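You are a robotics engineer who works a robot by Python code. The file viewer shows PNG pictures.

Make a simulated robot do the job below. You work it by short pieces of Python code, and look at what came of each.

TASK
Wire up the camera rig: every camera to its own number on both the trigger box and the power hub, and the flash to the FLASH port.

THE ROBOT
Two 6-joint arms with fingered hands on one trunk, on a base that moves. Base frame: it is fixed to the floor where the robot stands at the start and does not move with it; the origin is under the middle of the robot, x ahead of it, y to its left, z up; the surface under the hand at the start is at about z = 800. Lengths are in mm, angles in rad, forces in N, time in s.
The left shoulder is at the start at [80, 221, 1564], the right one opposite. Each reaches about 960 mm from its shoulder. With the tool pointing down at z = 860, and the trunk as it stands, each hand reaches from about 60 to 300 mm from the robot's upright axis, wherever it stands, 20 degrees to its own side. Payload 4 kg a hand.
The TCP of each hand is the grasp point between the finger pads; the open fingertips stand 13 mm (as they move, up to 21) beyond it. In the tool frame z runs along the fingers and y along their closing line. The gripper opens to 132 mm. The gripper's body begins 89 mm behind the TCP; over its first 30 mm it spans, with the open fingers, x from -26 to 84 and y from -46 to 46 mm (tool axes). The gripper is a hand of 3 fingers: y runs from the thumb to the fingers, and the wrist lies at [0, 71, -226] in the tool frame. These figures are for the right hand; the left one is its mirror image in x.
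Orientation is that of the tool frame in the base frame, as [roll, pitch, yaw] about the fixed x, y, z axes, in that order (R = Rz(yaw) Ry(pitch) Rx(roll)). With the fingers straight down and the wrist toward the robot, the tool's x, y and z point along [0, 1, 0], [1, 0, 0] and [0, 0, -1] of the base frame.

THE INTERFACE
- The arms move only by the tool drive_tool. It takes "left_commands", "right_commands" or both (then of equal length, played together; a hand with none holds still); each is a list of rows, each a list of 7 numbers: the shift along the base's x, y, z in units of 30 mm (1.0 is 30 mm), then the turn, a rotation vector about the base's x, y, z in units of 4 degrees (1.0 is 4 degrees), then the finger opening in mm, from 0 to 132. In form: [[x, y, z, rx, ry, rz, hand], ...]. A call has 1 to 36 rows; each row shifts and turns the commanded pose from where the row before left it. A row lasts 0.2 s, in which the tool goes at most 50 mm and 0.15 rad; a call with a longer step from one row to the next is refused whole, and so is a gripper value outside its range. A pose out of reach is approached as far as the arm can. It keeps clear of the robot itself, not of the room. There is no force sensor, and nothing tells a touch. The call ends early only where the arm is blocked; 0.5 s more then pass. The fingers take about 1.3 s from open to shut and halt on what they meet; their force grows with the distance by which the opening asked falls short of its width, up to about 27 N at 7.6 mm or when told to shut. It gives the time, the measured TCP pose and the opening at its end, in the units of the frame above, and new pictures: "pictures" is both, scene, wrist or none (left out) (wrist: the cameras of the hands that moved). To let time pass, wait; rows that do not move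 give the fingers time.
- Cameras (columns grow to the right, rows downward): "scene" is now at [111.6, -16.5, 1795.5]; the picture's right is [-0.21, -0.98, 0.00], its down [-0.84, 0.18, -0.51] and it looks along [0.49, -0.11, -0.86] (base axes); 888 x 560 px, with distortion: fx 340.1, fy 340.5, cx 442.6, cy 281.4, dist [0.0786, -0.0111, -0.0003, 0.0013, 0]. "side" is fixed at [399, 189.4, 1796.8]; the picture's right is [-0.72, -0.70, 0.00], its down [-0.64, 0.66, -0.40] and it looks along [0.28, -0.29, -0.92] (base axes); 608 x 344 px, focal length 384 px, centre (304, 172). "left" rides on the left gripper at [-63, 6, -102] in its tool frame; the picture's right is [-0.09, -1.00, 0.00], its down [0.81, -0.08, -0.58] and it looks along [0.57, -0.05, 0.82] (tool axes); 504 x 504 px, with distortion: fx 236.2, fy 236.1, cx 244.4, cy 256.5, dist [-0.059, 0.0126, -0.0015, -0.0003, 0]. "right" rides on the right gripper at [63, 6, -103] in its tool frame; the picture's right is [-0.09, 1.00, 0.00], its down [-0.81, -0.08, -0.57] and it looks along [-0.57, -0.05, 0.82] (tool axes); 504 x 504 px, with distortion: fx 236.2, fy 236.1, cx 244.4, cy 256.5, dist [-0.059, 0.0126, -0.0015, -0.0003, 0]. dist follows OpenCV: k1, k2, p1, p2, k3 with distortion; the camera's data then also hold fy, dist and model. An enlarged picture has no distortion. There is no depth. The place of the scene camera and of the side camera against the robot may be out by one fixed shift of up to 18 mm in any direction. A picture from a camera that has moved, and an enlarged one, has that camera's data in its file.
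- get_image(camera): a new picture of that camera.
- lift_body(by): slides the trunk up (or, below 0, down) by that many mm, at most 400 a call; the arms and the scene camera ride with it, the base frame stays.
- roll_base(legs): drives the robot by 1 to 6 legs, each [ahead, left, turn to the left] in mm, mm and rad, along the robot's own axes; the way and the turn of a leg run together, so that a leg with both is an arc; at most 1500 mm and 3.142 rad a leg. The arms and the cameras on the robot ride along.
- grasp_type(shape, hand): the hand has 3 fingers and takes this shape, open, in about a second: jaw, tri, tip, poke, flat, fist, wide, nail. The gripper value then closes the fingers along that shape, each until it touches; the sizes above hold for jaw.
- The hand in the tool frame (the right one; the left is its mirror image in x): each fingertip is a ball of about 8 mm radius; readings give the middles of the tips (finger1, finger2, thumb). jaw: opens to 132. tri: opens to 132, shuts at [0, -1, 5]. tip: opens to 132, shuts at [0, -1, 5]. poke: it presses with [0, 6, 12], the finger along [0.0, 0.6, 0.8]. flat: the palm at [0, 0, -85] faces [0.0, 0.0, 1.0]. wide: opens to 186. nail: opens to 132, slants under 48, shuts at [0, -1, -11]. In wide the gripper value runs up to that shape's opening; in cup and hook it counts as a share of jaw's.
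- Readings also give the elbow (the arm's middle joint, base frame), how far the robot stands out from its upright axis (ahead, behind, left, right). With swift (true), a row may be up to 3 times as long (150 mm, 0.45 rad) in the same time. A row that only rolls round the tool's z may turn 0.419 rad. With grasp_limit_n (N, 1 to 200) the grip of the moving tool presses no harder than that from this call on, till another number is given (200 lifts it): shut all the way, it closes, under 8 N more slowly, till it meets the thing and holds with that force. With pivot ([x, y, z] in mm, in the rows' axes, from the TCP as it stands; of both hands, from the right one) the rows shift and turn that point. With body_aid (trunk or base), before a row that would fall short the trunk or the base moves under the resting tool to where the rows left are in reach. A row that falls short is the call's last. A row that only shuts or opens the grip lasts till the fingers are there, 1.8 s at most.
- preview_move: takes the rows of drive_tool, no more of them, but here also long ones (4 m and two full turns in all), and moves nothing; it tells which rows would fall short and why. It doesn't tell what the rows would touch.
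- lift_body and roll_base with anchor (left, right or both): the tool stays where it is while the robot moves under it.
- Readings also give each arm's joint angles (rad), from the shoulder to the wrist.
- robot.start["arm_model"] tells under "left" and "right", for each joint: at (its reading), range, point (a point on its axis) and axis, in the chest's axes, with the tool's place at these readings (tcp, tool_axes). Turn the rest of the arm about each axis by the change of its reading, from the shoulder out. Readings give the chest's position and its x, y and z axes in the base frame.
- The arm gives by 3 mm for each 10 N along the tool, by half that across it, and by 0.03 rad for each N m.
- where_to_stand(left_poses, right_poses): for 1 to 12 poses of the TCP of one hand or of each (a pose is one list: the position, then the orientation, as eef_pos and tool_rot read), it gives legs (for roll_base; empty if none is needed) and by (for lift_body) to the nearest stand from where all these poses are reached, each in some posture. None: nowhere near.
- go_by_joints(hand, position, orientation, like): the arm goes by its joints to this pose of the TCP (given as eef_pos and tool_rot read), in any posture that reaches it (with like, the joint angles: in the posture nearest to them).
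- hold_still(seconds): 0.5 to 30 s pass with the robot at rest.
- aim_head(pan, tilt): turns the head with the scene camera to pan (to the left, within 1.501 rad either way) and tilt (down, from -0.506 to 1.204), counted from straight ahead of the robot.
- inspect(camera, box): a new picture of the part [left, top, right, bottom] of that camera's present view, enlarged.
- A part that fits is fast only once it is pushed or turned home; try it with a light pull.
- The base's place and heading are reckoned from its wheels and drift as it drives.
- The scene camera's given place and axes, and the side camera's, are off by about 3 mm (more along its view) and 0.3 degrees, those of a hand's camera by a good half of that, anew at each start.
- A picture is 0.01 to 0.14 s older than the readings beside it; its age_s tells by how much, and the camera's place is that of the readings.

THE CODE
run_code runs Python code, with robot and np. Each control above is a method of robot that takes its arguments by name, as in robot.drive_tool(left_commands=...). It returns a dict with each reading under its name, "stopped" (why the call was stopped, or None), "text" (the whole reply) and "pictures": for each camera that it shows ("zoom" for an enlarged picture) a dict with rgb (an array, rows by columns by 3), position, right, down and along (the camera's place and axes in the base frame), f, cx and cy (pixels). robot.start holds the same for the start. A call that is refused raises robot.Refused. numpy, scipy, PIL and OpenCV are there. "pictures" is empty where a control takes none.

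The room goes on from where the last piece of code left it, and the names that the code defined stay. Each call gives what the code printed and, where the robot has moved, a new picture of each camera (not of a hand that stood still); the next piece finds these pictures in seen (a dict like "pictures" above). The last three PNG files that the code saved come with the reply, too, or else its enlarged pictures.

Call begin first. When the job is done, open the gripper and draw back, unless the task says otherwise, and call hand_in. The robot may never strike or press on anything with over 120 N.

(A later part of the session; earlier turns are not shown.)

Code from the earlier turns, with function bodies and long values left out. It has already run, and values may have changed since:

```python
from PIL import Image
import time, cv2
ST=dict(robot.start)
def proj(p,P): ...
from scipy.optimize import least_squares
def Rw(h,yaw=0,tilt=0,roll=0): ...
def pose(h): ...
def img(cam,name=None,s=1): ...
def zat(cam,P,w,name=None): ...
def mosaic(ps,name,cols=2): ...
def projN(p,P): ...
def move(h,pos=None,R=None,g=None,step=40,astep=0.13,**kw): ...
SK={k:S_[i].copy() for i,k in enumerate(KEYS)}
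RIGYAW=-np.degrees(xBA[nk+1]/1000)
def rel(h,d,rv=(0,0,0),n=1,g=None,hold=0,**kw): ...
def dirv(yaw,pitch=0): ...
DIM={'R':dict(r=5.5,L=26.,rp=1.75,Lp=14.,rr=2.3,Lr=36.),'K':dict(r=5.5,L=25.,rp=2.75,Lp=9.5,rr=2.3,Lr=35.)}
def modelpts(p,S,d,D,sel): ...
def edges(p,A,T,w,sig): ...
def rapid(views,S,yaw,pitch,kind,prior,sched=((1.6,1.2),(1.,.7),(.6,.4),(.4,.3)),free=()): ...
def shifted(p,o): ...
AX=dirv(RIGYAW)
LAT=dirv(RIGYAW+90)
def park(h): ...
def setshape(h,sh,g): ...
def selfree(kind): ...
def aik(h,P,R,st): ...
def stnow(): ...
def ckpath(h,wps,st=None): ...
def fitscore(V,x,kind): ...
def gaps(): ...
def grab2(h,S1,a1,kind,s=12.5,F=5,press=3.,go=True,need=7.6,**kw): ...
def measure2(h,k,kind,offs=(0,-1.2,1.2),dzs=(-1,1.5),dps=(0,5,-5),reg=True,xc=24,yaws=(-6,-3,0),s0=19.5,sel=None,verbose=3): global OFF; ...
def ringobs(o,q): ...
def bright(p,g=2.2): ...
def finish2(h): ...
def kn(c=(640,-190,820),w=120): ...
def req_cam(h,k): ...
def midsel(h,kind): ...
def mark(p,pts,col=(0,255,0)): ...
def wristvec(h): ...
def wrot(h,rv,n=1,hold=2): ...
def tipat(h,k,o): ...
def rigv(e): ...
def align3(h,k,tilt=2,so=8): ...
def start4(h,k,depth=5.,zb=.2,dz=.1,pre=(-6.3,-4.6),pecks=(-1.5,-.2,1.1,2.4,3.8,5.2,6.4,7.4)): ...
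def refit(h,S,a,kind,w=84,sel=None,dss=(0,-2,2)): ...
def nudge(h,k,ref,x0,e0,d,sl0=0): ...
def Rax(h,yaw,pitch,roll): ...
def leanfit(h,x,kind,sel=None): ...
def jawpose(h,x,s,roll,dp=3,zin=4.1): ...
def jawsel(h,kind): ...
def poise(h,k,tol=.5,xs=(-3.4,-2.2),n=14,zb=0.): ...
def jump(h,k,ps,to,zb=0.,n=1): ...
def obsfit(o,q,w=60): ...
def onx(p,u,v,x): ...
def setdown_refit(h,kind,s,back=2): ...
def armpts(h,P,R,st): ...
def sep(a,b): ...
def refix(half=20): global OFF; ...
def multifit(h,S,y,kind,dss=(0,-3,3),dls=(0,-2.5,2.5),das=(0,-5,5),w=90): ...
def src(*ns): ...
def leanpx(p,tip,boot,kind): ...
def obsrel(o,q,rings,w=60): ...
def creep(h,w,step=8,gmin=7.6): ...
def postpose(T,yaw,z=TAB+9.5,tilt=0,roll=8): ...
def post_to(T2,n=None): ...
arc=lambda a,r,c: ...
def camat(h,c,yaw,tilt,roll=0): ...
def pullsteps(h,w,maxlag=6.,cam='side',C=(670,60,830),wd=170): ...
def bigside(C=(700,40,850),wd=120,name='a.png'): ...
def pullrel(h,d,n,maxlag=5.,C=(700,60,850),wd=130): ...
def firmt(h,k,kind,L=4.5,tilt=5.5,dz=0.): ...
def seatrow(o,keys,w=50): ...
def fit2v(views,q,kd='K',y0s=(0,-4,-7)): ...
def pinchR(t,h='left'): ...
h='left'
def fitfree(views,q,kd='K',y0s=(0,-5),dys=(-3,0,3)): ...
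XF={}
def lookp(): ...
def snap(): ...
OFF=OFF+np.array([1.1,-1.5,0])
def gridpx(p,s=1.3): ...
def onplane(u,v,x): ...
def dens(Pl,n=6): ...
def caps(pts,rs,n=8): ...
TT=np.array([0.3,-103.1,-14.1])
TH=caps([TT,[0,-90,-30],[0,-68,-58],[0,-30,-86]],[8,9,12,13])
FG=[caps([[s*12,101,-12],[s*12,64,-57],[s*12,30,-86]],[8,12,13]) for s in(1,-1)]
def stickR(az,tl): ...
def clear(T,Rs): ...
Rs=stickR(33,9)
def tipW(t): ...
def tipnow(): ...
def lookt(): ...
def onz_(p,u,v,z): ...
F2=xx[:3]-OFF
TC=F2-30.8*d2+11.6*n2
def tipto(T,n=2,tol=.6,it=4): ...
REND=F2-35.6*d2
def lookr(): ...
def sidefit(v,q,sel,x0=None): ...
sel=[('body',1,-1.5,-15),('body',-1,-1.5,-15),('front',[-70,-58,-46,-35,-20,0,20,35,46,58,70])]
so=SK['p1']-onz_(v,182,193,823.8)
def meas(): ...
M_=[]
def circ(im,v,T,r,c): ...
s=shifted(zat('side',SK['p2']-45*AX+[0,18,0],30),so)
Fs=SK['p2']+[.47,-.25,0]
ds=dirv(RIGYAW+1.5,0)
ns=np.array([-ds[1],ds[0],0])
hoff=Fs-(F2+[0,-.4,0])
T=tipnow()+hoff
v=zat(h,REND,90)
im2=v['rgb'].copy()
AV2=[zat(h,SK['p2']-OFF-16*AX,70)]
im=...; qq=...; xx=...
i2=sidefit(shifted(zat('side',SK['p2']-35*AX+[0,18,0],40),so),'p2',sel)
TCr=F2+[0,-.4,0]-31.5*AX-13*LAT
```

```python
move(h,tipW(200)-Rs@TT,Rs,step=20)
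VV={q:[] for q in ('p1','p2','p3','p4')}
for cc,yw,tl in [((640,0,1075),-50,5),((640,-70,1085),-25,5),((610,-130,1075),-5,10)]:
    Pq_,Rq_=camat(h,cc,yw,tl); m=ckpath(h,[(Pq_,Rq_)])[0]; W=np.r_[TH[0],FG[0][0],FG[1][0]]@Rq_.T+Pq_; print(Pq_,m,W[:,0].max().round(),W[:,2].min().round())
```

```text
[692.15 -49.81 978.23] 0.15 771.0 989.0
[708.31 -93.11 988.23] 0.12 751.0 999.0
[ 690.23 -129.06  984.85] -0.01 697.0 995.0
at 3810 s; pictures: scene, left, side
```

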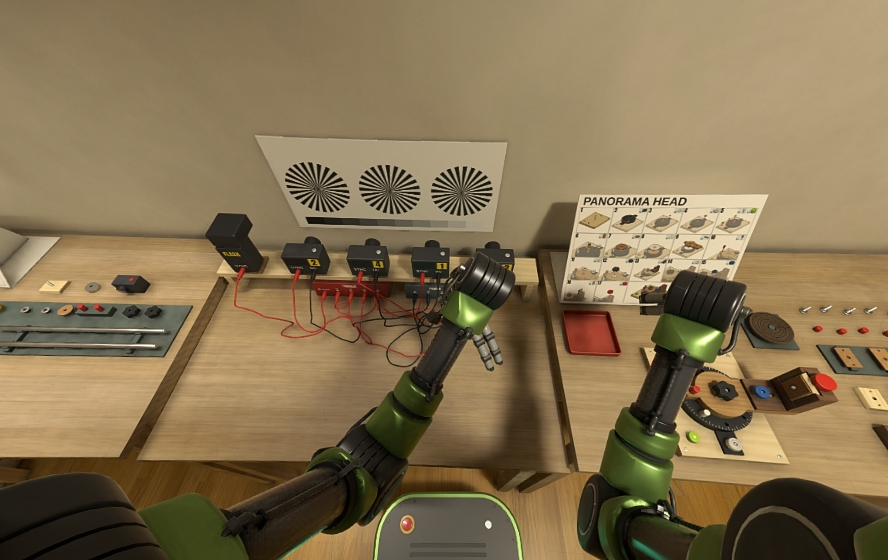

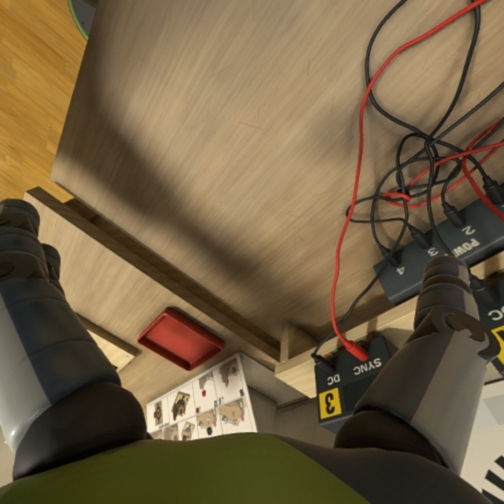

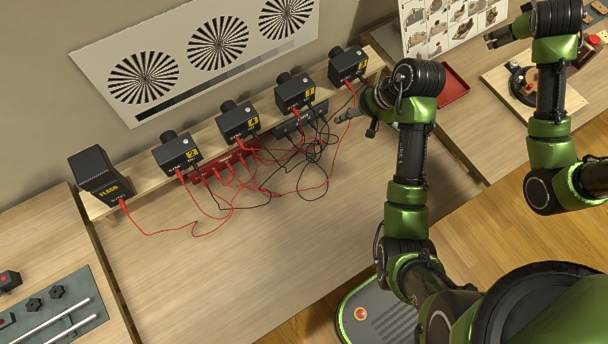

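```python
def snap():
    for q in VV: VV[q].append(zat('left',SK[q]-OFF-16*AX,44))
for cc,yw,tl in [((635,0,1060),-50,10),((640,-70,1060),-25,10),((620,-125,1045),-5,16)]:
    Pq_,Rq_=camat(h,cc,yw,tl); m=ckpath(h,[(Pq_,Rq_)])[0]; print(m)
    if m>.02: move(h,Pq_,Rq_); rel(h,[0,0,0],hold=3); snap()
ims=[]
for q in VV:
    XF[q],im=fitfree(VV[q],q,y0s=(0,),dys=(-1.5,1.5)); ims.append(im)
mosaic([ims[i][j] for j in range(len(ims[0])) for i in range(4)],'m.png',4); Image.open('m.png').resize((1800,450*len(ims[0]))).save('m.png')
```

```text
0.15
0.28
0.12
p1 x -0.8 lat -1.3 z -0.8 yaw -0.6 pitch 0.8 sc 2.29
p2 x -0.4 lat -2.1 z -2.0 yaw 0.4 pitch 2.8 sc 2.35
p3 x -0.3 lat -2.4 z -2.5 yaw 0.4 pitch 0.6 sc 2.19
p4 x -0.4 lat -2.7 z -2.4 yaw 0.9 pitch 6.1 sc 2.43
at 3817 s; pictures: scene, left, side, m.png
```

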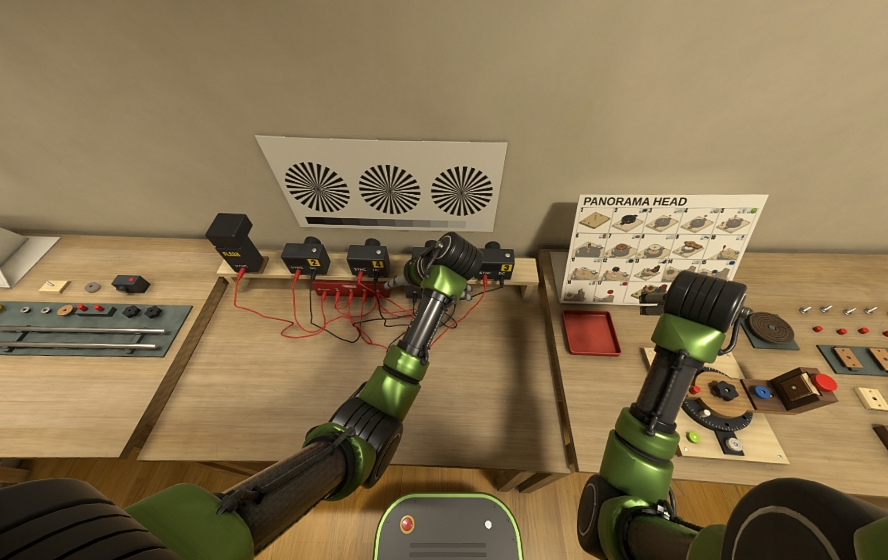

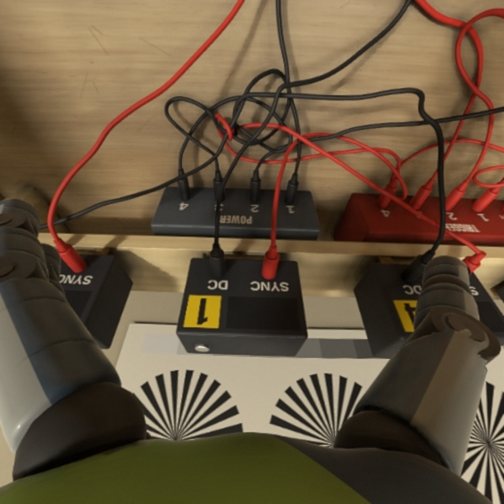

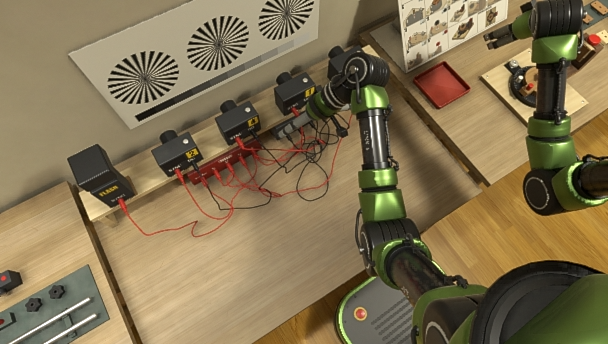

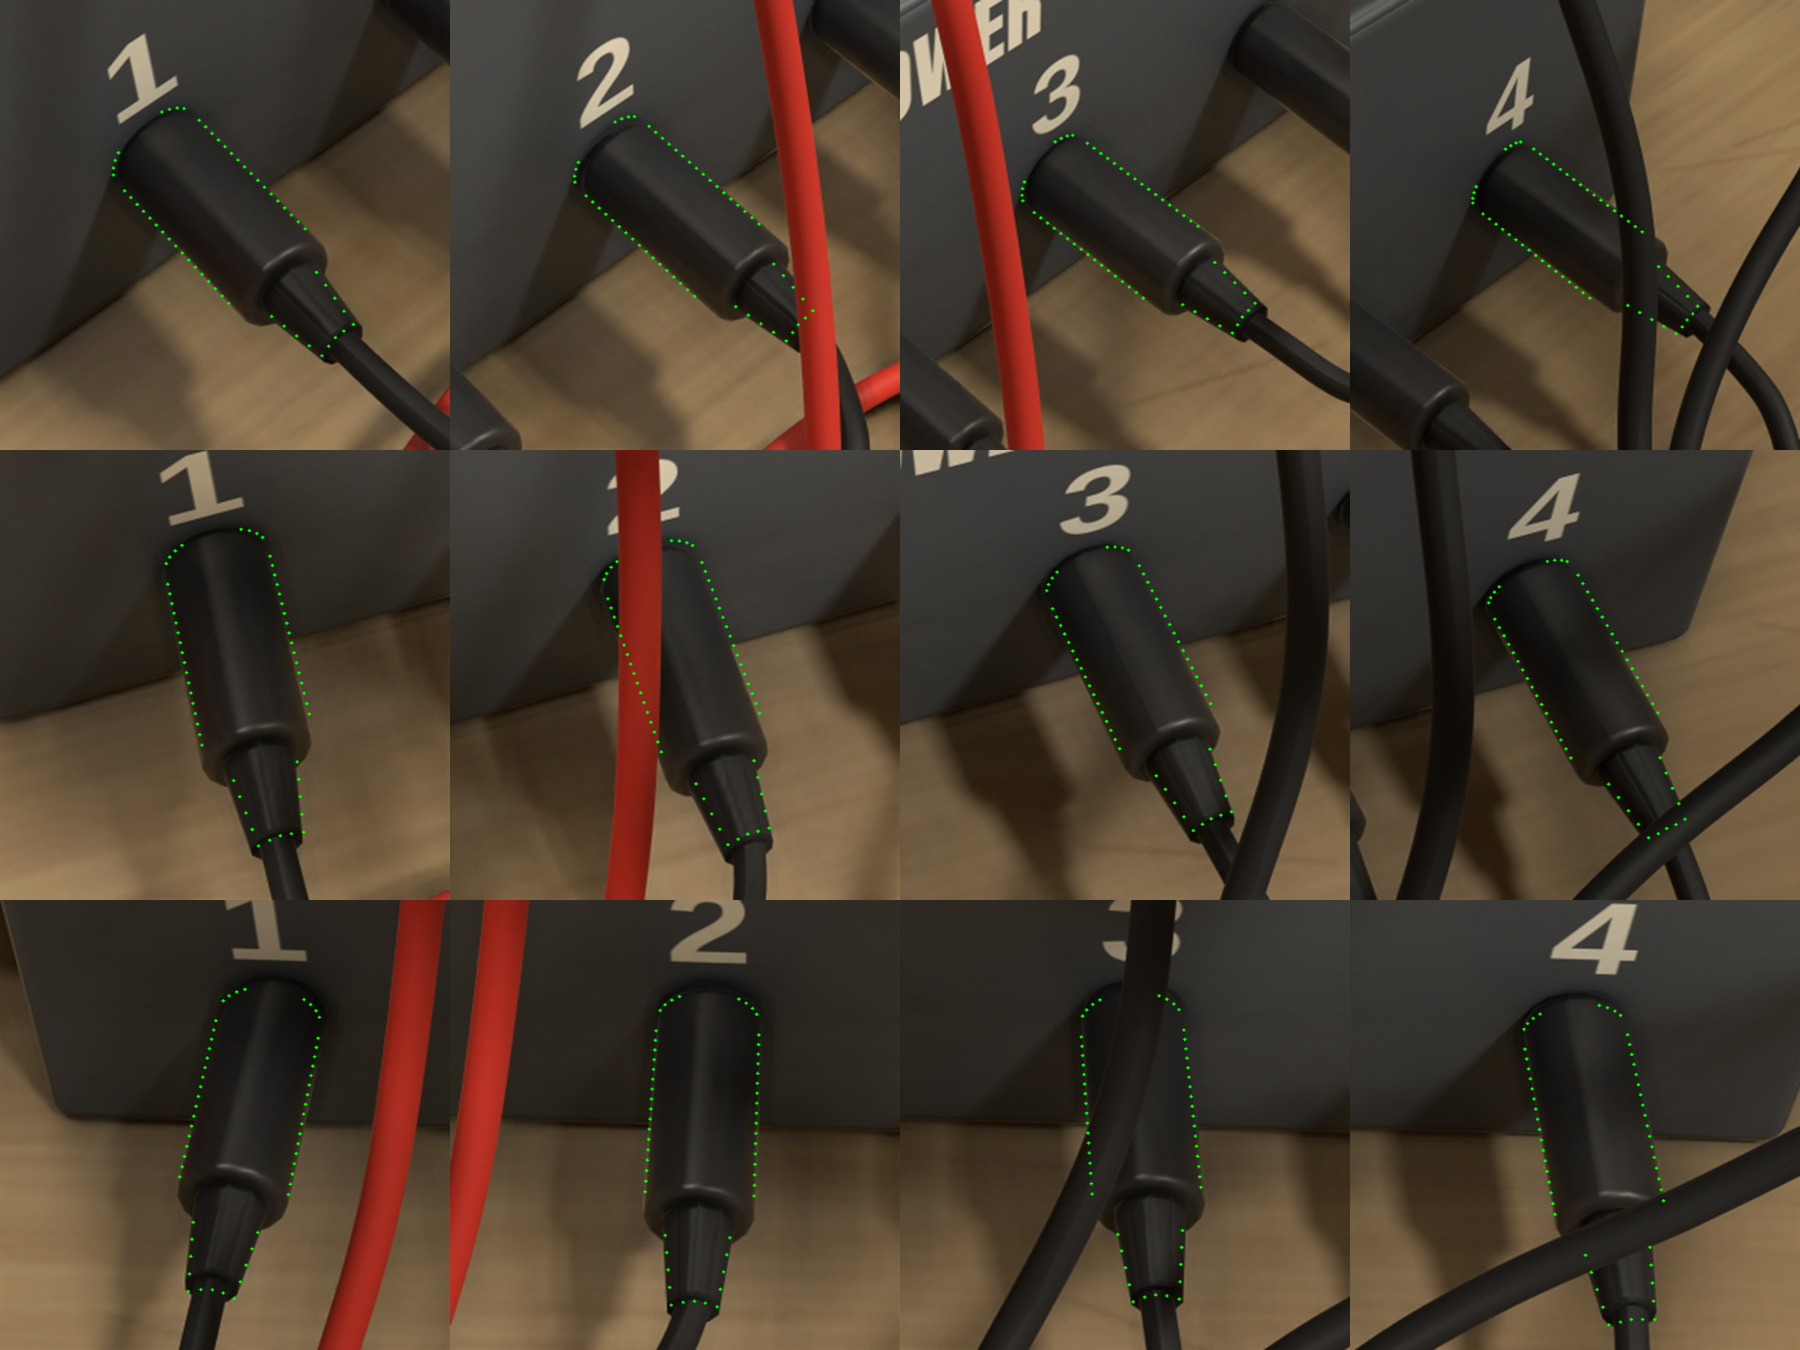

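```python
def fit1(v,q,off,kd='K',dxs=(-2.5,0),ps=(0,4)):
    V=[(shifted(v,off),selfree(kd)+[('front',[-22,-10,0,10,22])])]; best=None
    for dx in dxs:
        for dy in (-1.5,1):
            for p0 in ps:
                x,qq,im=rapid(V,SK[q]+dx*AX+dy*LAT,RIGYAW,p0,kd,[5,5,.02,6,8],sched=((2.,1.5),(1.2,.9),(.7,.5),(.4,.3))); sc=fitscore(V,x,kd)[0]+.3*qq
                if best is None or sc>best[0]: best=(sc,x,im[0])
    sc,x,im=best; e=x[:3]-SK[q]; re=(x[:3]-DIM[kd]['Lr']*dirv(x[3],x[4]))-SK[q]
    print('  %s x %.2f lat %.2f yaw %.1f pitch %.1f sc %.2f'%(q,e@AX,e@LAT,x[3]-RIGYAW,x[4],sc)); return im
ims=[]
for j in range(3):
    print('view',j)
    for q in VV: ims.append(fit1(VV[q][j],q,OFF))
mosaic(ims,'m.png',4); Image.open('m.png').resize((1800,1350)).save('m.png')
```

```text
view 0
  p1 x -1.56 lat -1.18 yaw -0.6 pitch 0.8 sc 1.10
  p2 x -1.79 lat -1.01 yaw 1.3 pitch 3.8 sc 1.04
  p3 x -2.27 lat -0.76 yaw 0.7 pitch 0.6 sc 1.15
  p4 x -1.94 lat -0.55 yaw 3.4 pitch 6.5 sc 1.11
view 1
  p1 x -1.28 lat -1.09 yaw -1.2 pitch -0.8 sc 1.22
  p2 x -0.78 lat -1.12 yaw 1.8 pitch 8.8 sc 0.91
  p3 x -1.24 lat -1.02 yaw 0.9 pitch 1.6 sc 1.12
  p4 x -2.37 lat -0.86 yaw 0.7 pitch 4.2 sc 1.07
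view 2
  p1 x -0.04 lat -2.03 yaw -1.2 pitch -0.7 sc 1.03
  p2 x -1.69 lat -2.17 yaw 0.3 pitch 2.3 sc 1.19
  p3 x -0.64 lat -2.24 yaw 0.3 pitch 0.9 sc 1.04
  p4 x -0.62 lat -2.20 yaw 0.3 pitch 5.3 sc 1.12
at 3817 s; pictures: m.png
```

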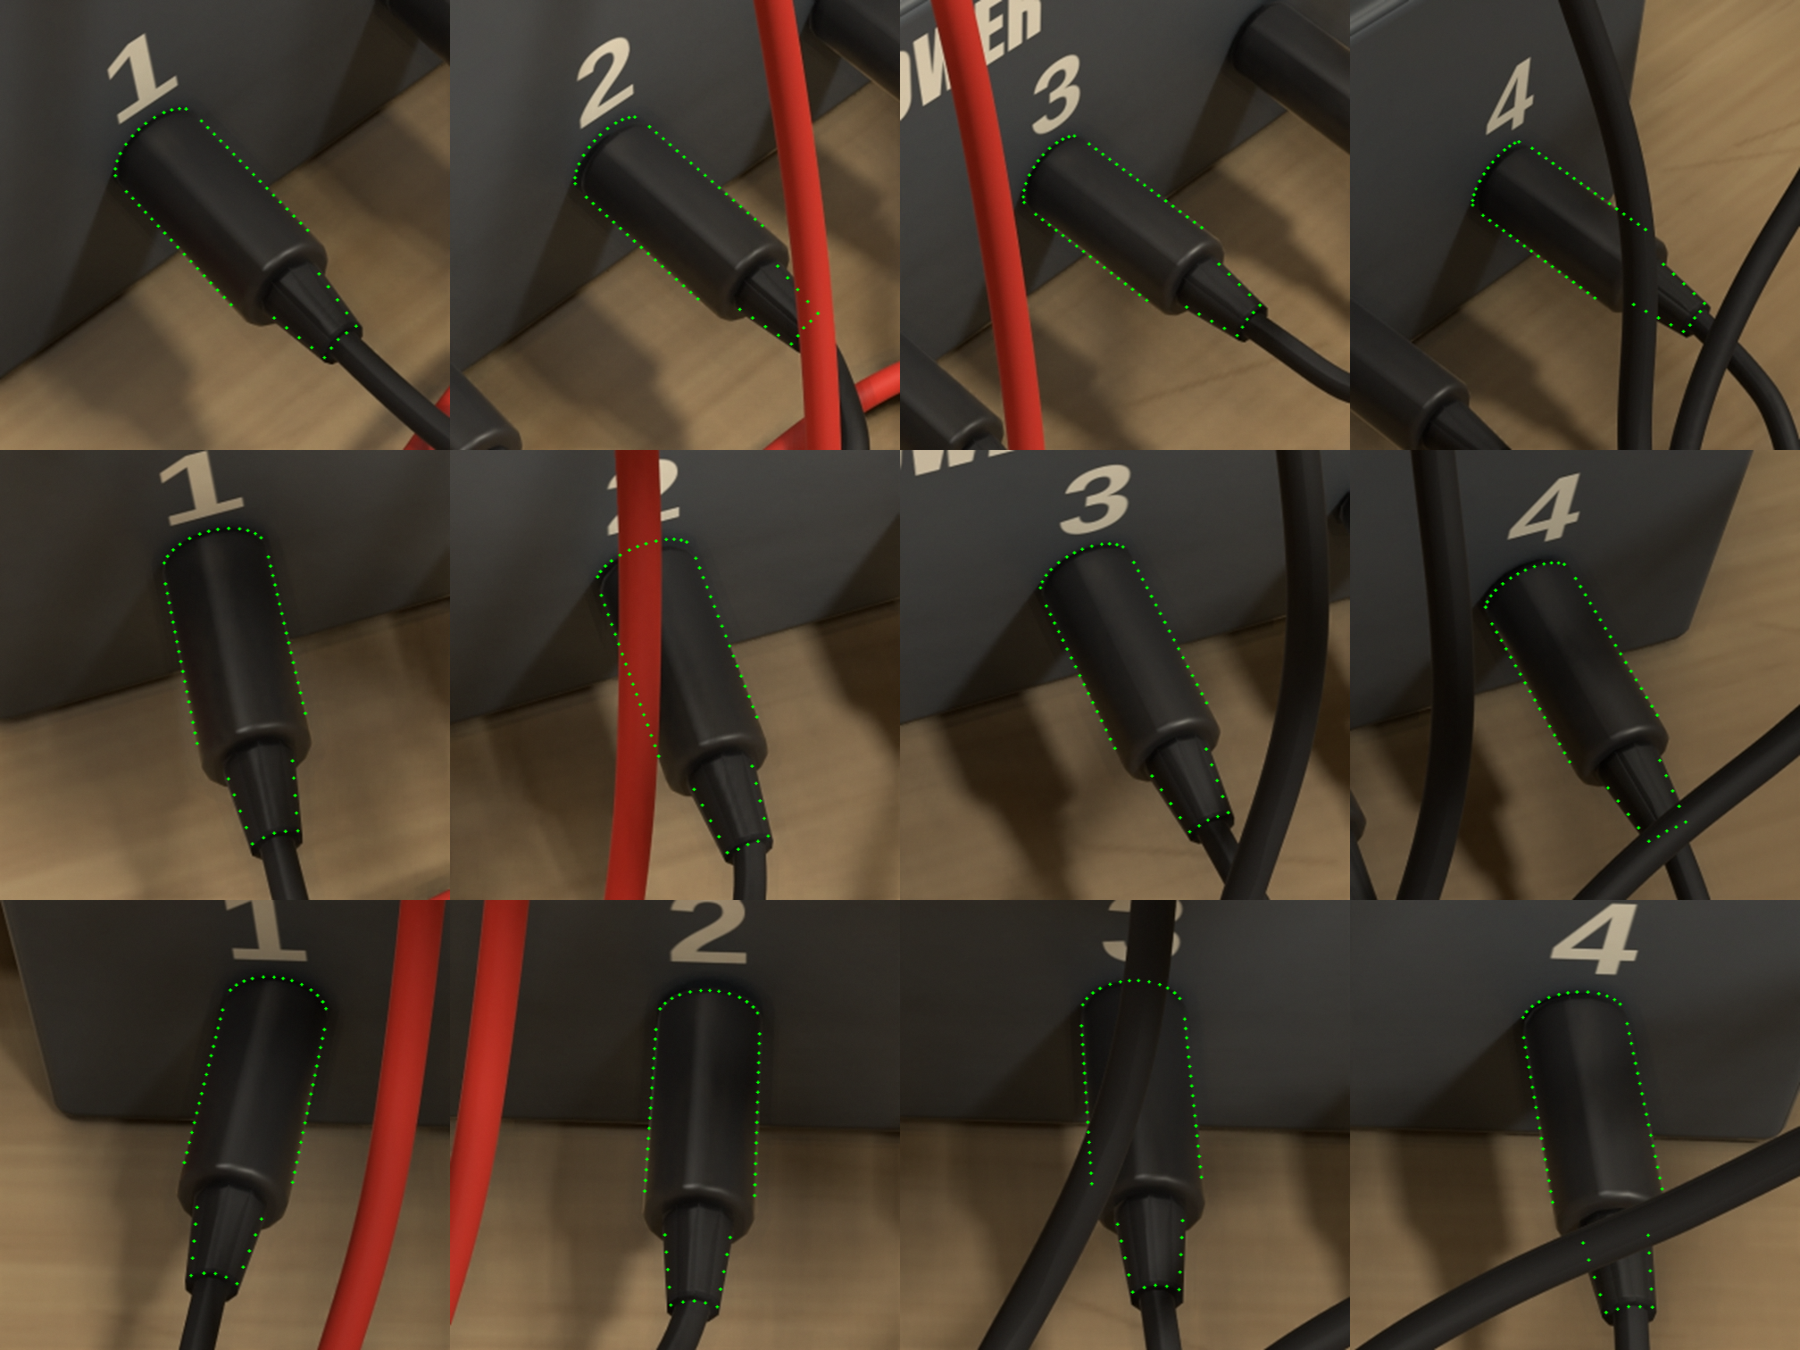

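```python
move(h,[600,-20,1030],Rw(h,-10,25))
setshape(h,'jaw',20); park(h)
o='right'; RV={q:[] for q in ('p1','p2','p3','p4')}
for cc,yw,tl in [((600,-400,960),50,42),((560,-300,930),25,50),((670,-430,990),68,32)]:
    Pq_,Rq_=camat(o,cc,yw,tl); print(Pq_,aik(o,Pq_,Rq_,stnow())[0],[round(aik(o,Pq_,Rq_,np.array([108,y,1420]))[0],2) for y in (-150,-100,-50,0)])
print(pose(o)[0])
```

```text
[ 680.4  -313.87  925.53] 0.16283771490968524 [np.float64(0.15), np.float64(0.17), np.float64(0.2), np.float64(0.25)]
[ 672.58 -254.38  912.24] 0.12390048484597249 [np.float64(0.08), np.float64(0.04), np.float64(0.03), np.float64(0.04)]
[ 716.94 -330.45  935.62] 0.38009471065491585 [np.float64(0.33), np.float64(0.21), np.float64(0.09), np.float64(-0.01)]
[ 624.56 -607.24 1050.7 ]
at 3824 s; pictures: scene, left, side
```

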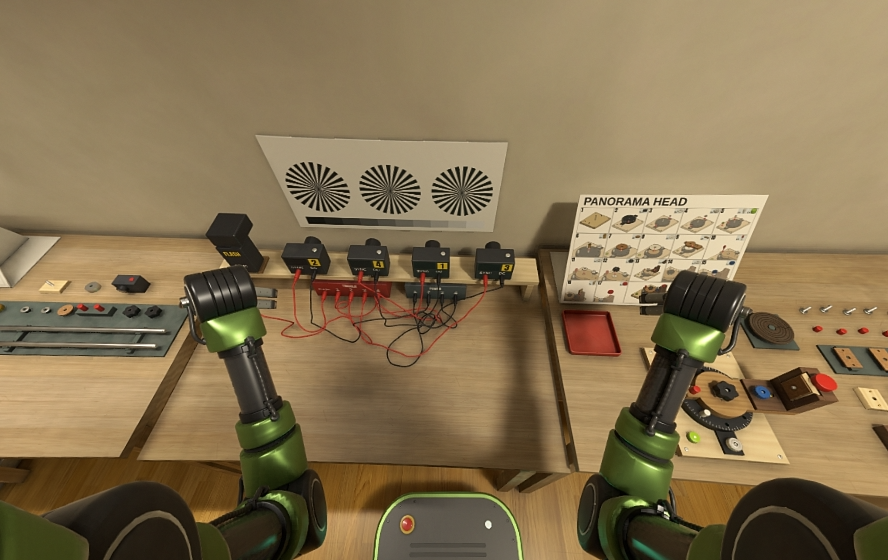

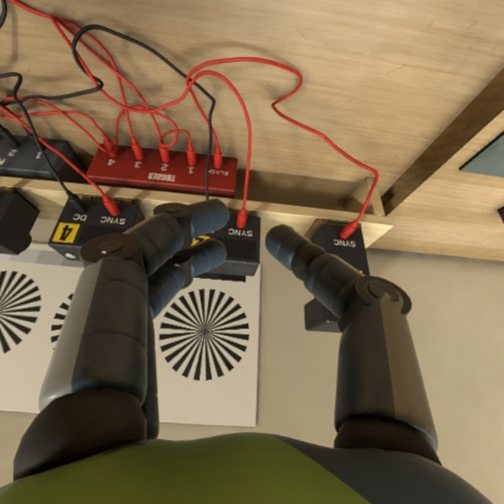

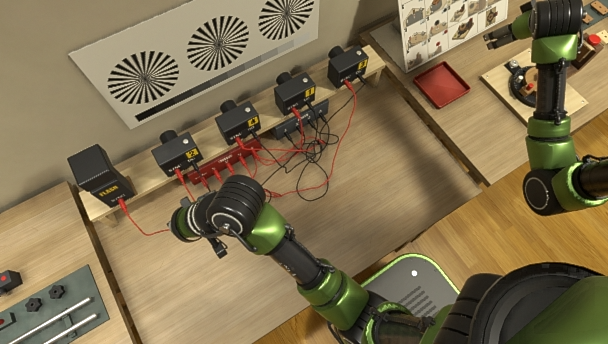

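```python
SV={q:zat('scene',SK[q]-16*AX,30) for q in RV}; DV={q:zat('side',SK[q]-26*AX+[0,22,0],26) for q in RV}
Pq_,Rq_=camat(o,(590,-400,965),50,42); print(ckpath(o,[(Pq_+[-40,-40,80],Rq_),(Pq_,Rq_)])[0])
move(o,Pq_+[-40,-40,80],Rq_,g=50); move(o,Pq_,Rq_,step=25); rel(o,[0,0,0],hold=3)
for q in RV: RV[q].append(zat(o,SK[q]-OFF-16*AX,40))
mosaic([img(o),zat(o,SK['p3']-OFF-16*AX+[0,10,0],120)]+[RV[q][0] for q in RV],'m.png',3)
```

```text
0.09
at 3829 s; pictures: scene, right, side, m.png
```

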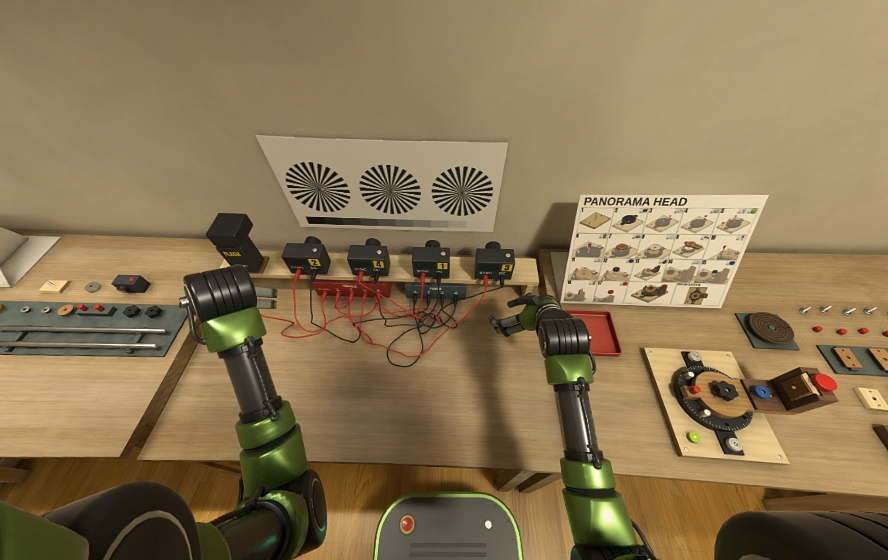

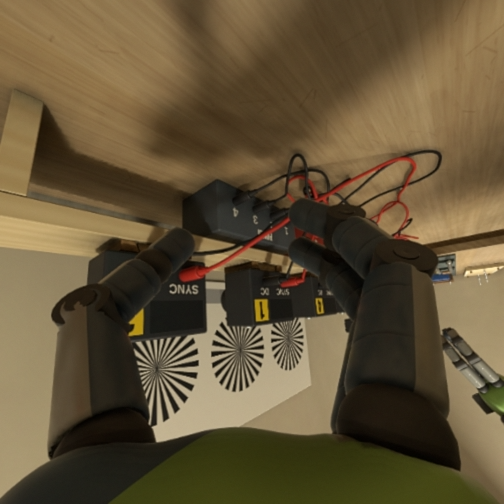

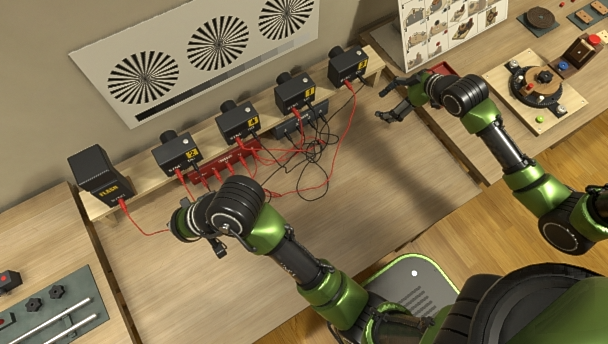

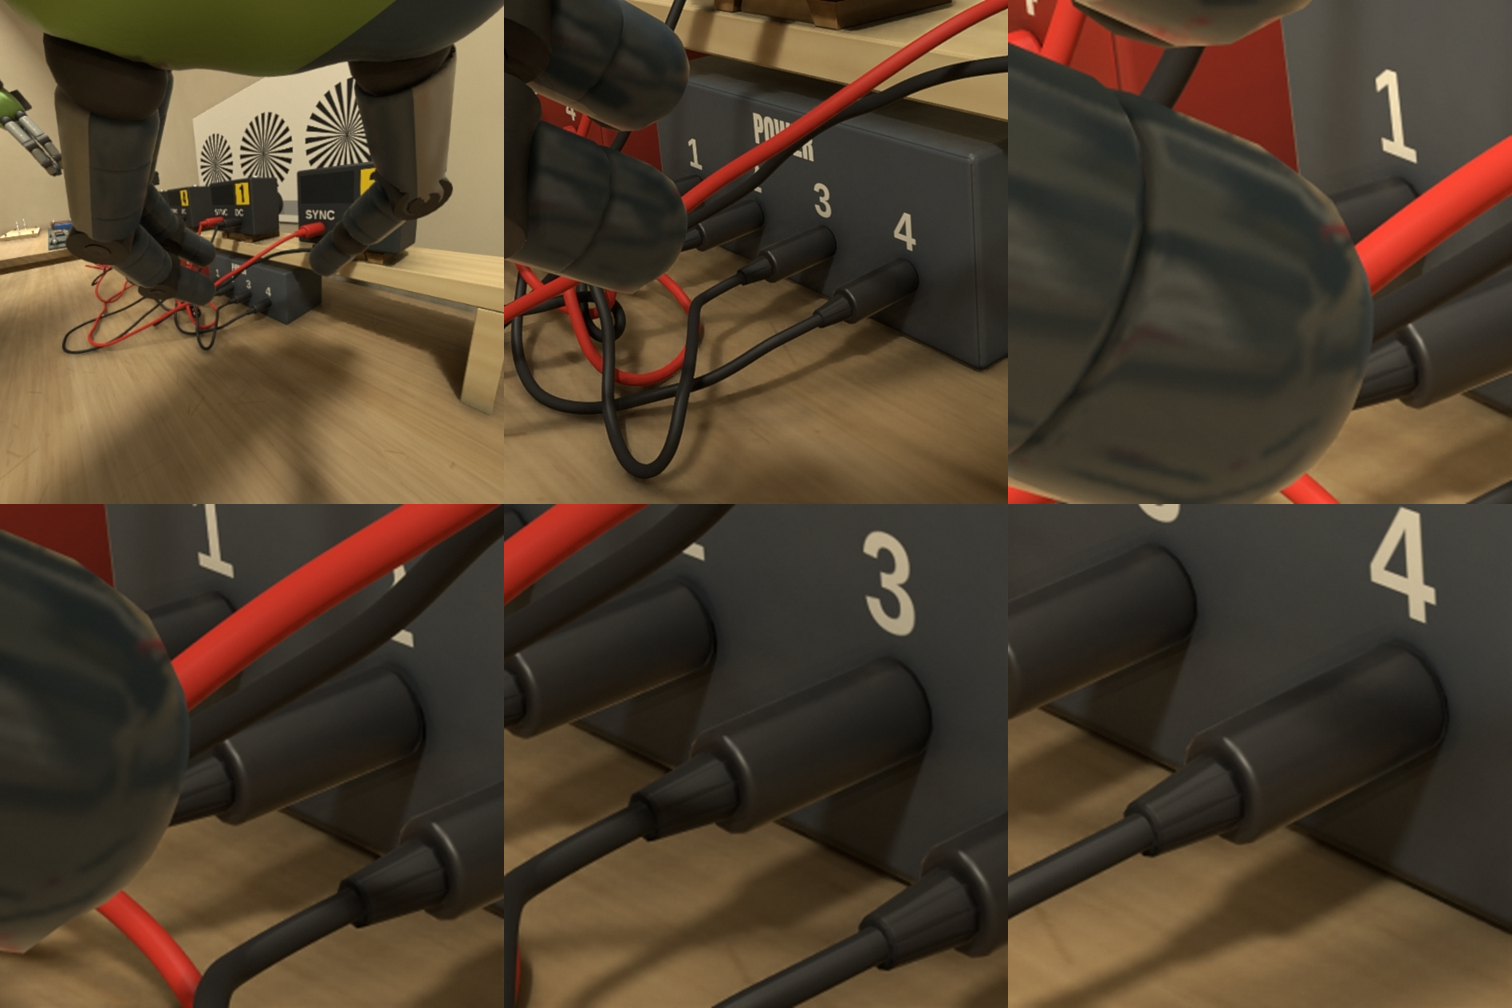

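```python
move(o,Pq_+[-15,-5,5],Rq_,g=95); rel(o,[0,0,0],hold=3)
for q in RV: RV[q].append(zat(o,SK[q]-OFF-16*AX,36))
def fitdir(views,q,kd='K',y0=0):
    """shared direction; the plug's front may shift a little in each view"""
    sel=[('body',1,-2.5,-22),('body',-1,-2.5,-22),('rel',1),('rel',-1),('relend',[-30,0,30])]; D=DIM[kd]; S=[]; 
    for v in views:
        best=None
        for dx in (-2.5,0):
            for dz in (-1.5,1.5):
                x,qq,im=rapid([(v,selfree(kd))],SK[q]+dx*AX+[0,0,dz],RIGYAW+y0,2,kd,[4,4,4,3,4],sched=((2.4,1.8),(1.4,1.),(.8,.6))); sc=fitscore([(v,selfree(kd))],x,kd)[0]+.3*qq
                if best is None or sc>best[0]: best=(sc,x)
        S.append(best[1][:3]-14*dirv(best[1][3],best[1][4]))
    x=np.r_[RIGYAW+y0,2,np.ravel(S)]; x0=x.copy()
    for w,sig in ((1.,.7),(.6,.4),(.4,.3)):
        mp=lambda x,i: modelpts(views[i],x[2+3*i:5+3*i]+14*dirv(x[0],x[1]),dirv(x[0],x[1]),D,sel)
        E=[edges(v,*mp(x,i)[:2],w,sig) for i,v in enumerate(views)]
        def f(x):
            r=[]
            for i,(uv,n,sc,s) in enumerate(E):
                A,T,W=mp(x,i); r.append(((projN(views[i],A)-uv)*n).sum(1)/sc*W*np.clip((s-.08)/.35,0,1)/(.06+.1*w))
            return np.r_[np.concatenate(r),(x-x0)[2:]*.3]
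        x=least_squares(f,x,loss='cauchy').x
    ims=[]
    for i,v in enumerate(views):
        im=v['rgb'].copy()
        for p_ in projN(v,mp(x,i)[0]): cv2.circle(im,(int(p_[0]*16),int(p_[1]*16)),20,(0,255,0),-1,cv2.LINE_AA,4)
        ims.append(im)
    print(q,'yaw %.1f pitch %.1f'%(x[0]-RIGYAW,x[1])); return ims
ims=[]
for q in RV:
    r_=fitdir([shifted(v,OFF) for v in (RV[q][1],VV[q][0],VV[q][2])],q); ims.append(r_[0]); fitdir([shifted(v,OFF) for v in (RV[q][1],VV[q][0])],q)
mosaic(ims+[RV[q][1] for q in RV],'m.png',4); Image.open('m.png').resize((1900,950)).save('m.png')
```

```text
p1 yaw -1.1 pitch -1.1
p1 yaw -1.0 pitch -1.1
p2 yaw 0.2 pitch 0.7
p2 yaw -0.3 pitch 0.8
p3 yaw 0.1 pitch 0.2
p3 yaw -0.0 pitch 0.3
p4 yaw -1.0 pitch 1.0
p4 yaw -1.1 pitch 1.0
at 3830 s; pictures: scene, right, side, m.png
```

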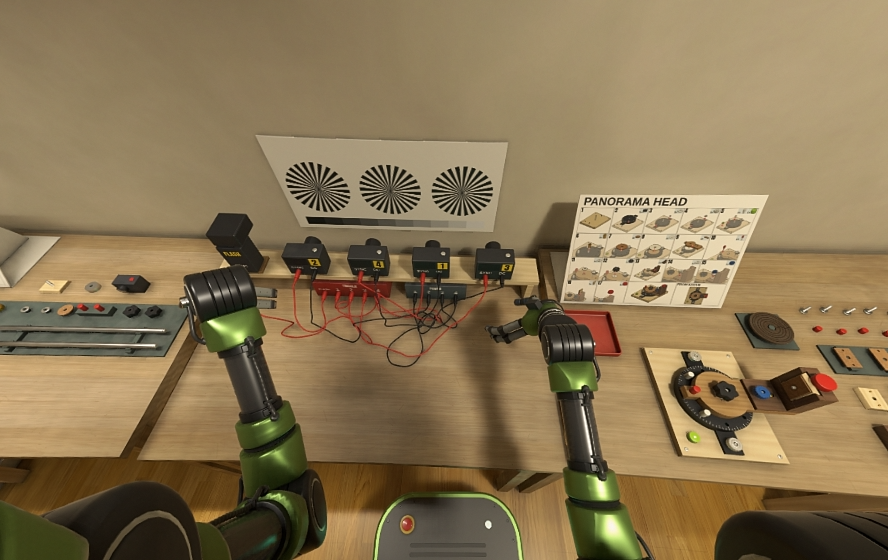

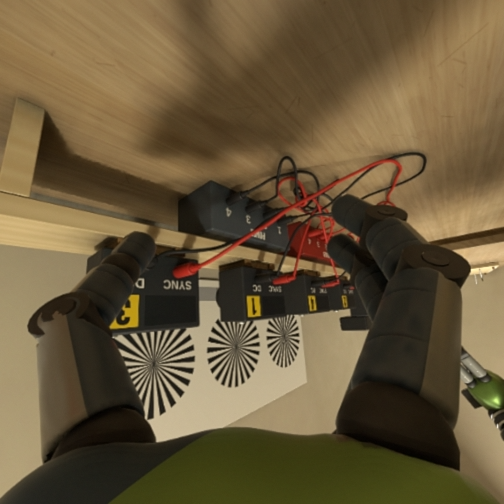

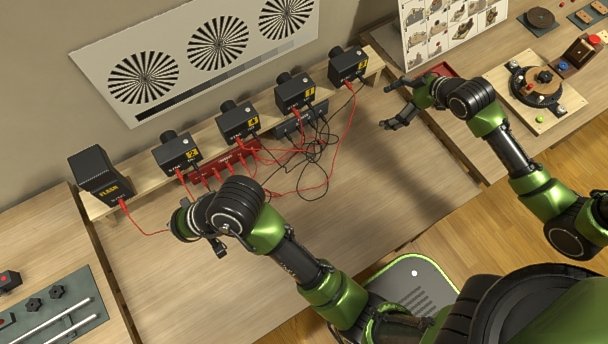

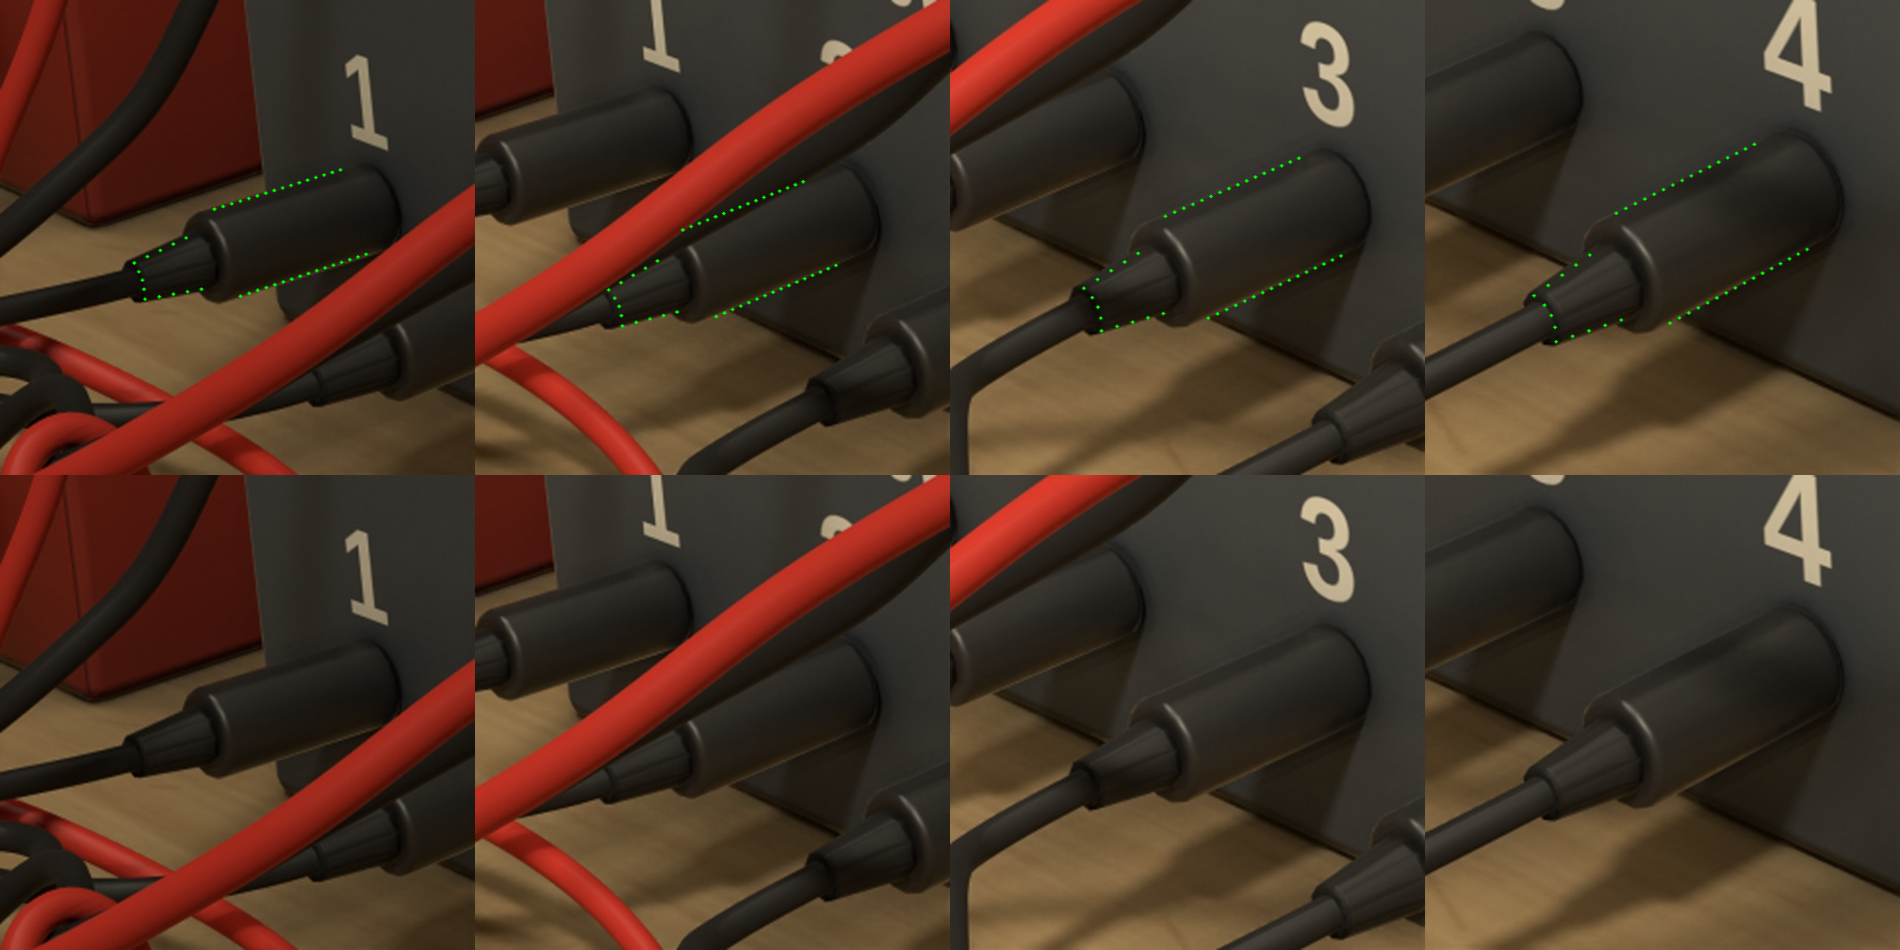

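```python
DIRS={'p1':(-1.1,-1.1),'p2':(0,.7),'p3':(0,.2),'p4':(-1,1)}
def depthfit(v,q,kd='K',dirs=None):
    yw,pt=dirs or DIRS[q]; d=dirv(RIGYAW+yw,pt); D=DIM[kd]; sel=[('body',1,-2.5,-22),('body',-1,-2.5,-22),('rel',1),('rel',-1),('relend',[-45,-30,-15,0,15,30,45])]
    best=None
    for dx in (-3,-1.5,0):
      for dy in (-1.5,1):
        x,qq,im=rapid([(v,sel)],SK[q]+dx*AX+dy*LAT,RIGYAW+yw,pt,kd,[5,5,.02,.02,.02],sched=((2.,1.5),(1.2,.9),(.7,.5),(.35,.25))); sc=fitscore([(v,[sel[-1]])],x,kd)[0]+fitscore([(v,sel)],x,kd)[0]
        if best is None or sc>best[0]: best=(sc,x,im[0])
    sc,x,im=best; e=x[:3]-SK[q]; return e@AX,e@LAT,sc,im
ims=[]
for nm,get in [('right0',lambda q:RV[q][0]),('right1',lambda q:RV[q][1]),('left0',lambda q:VV[q][0]),('left1',lambda q:VV[q][1]),('left2',lambda q:VV[q][2])]:
    rs=[depthfit(shifted(get(q),OFF),q) for q in RV]; print(nm,' | '.join('%s x %.2f y %.2f (%.1f)'%(q,*r[:3]) for q,r in zip(RV,rs)))
    if nm in('right1','left2'): ims+=[r[3] for r in rs]
mosaic(ims,'m.png',4); Image.open('m.png').resize((1900,950)).save('m.png')
```

```text
right0 p1 x -3.60 y -0.87 (0.5) | p2 x 1.02 y -1.73 (1.3) | p3 x -0.74 y -1.81 (1.6) | p4 x -2.11 y -1.72 (1.7)
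right1 p1 x -1.13 y -3.28 (1.7) | p2 x -3.17 y -4.01 (1.5) | p3 x -1.67 y -3.54 (1.5) | p4 x -3.06 y -3.37 (1.7)
left0 p1 x -1.78 y -1.13 (1.7) | p2 x -2.94 y -0.95 (1.3) | p3 x -2.45 y -0.87 (1.7) | p4 x -3.63 y -0.46 (1.6)
left1 p1 x -1.39 y -1.07 (1.9) | p2 x -3.16 y -1.16 (1.6) | p3 x -1.75 y -1.14 (1.8) | p4 x -1.60 y -0.91 (1.5)
left2 p1 x -0.20 y -2.00 (1.7) | p2 x -2.32 y -2.24 (1.8) | p3 x -0.91 y -2.26 (1.8) | p4 x -2.27 y -2.15 (1.7)
at 3830 s; pictures: m.png
```

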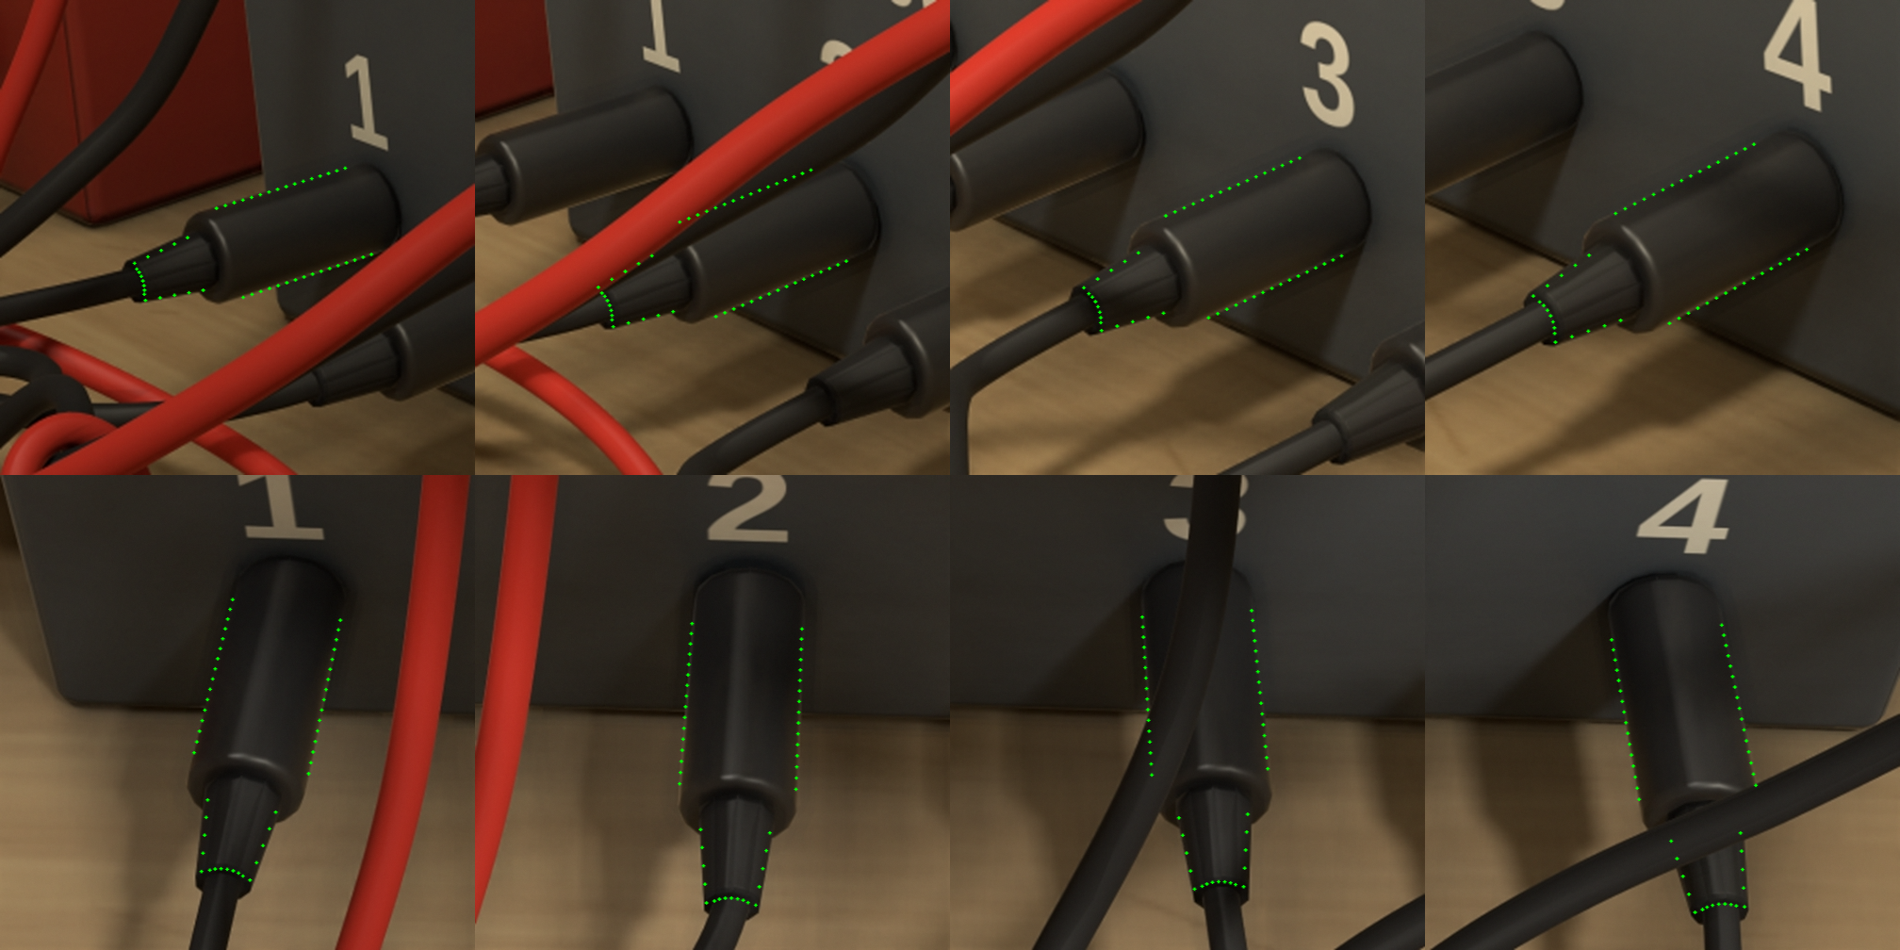

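```python
def rimz(o,q,w=24):
    p=zat(o,SK[q]-OFF-8*AX,w); im=p['rgb'].astype(float); im=np.clip((im/255)**.75*255*1.25,0,255).astype(np.uint8).copy(); cv2.putText(im,q,(8,24),0,.8,(255,255,0),2); return im
ims=[rimz(o,q) for q in ('p1','p2','p3','p4')]
Pq_,Rq_=camat(o,(650,-440,1030),58,30); print(Pq_,ckpath(o,[(Pq_,Rq_)])[0]); move(o,Pq_,Rq_,g=70,step=25); rel(o,[0,0,0],hold=3)
ims+=[rimz(o,q,w) for q,w in (('c3d',44),('c3s',38),('c1d',24),('c1s',22))]
mosaic(ims,'m.png',4); Image.open('m.png').resize((1900,950)).save('m.png')
```

```text
[ 712.47 -351.78  971.82] 0.13
at 3833 s; pictures: scene, right, side, m.png
```

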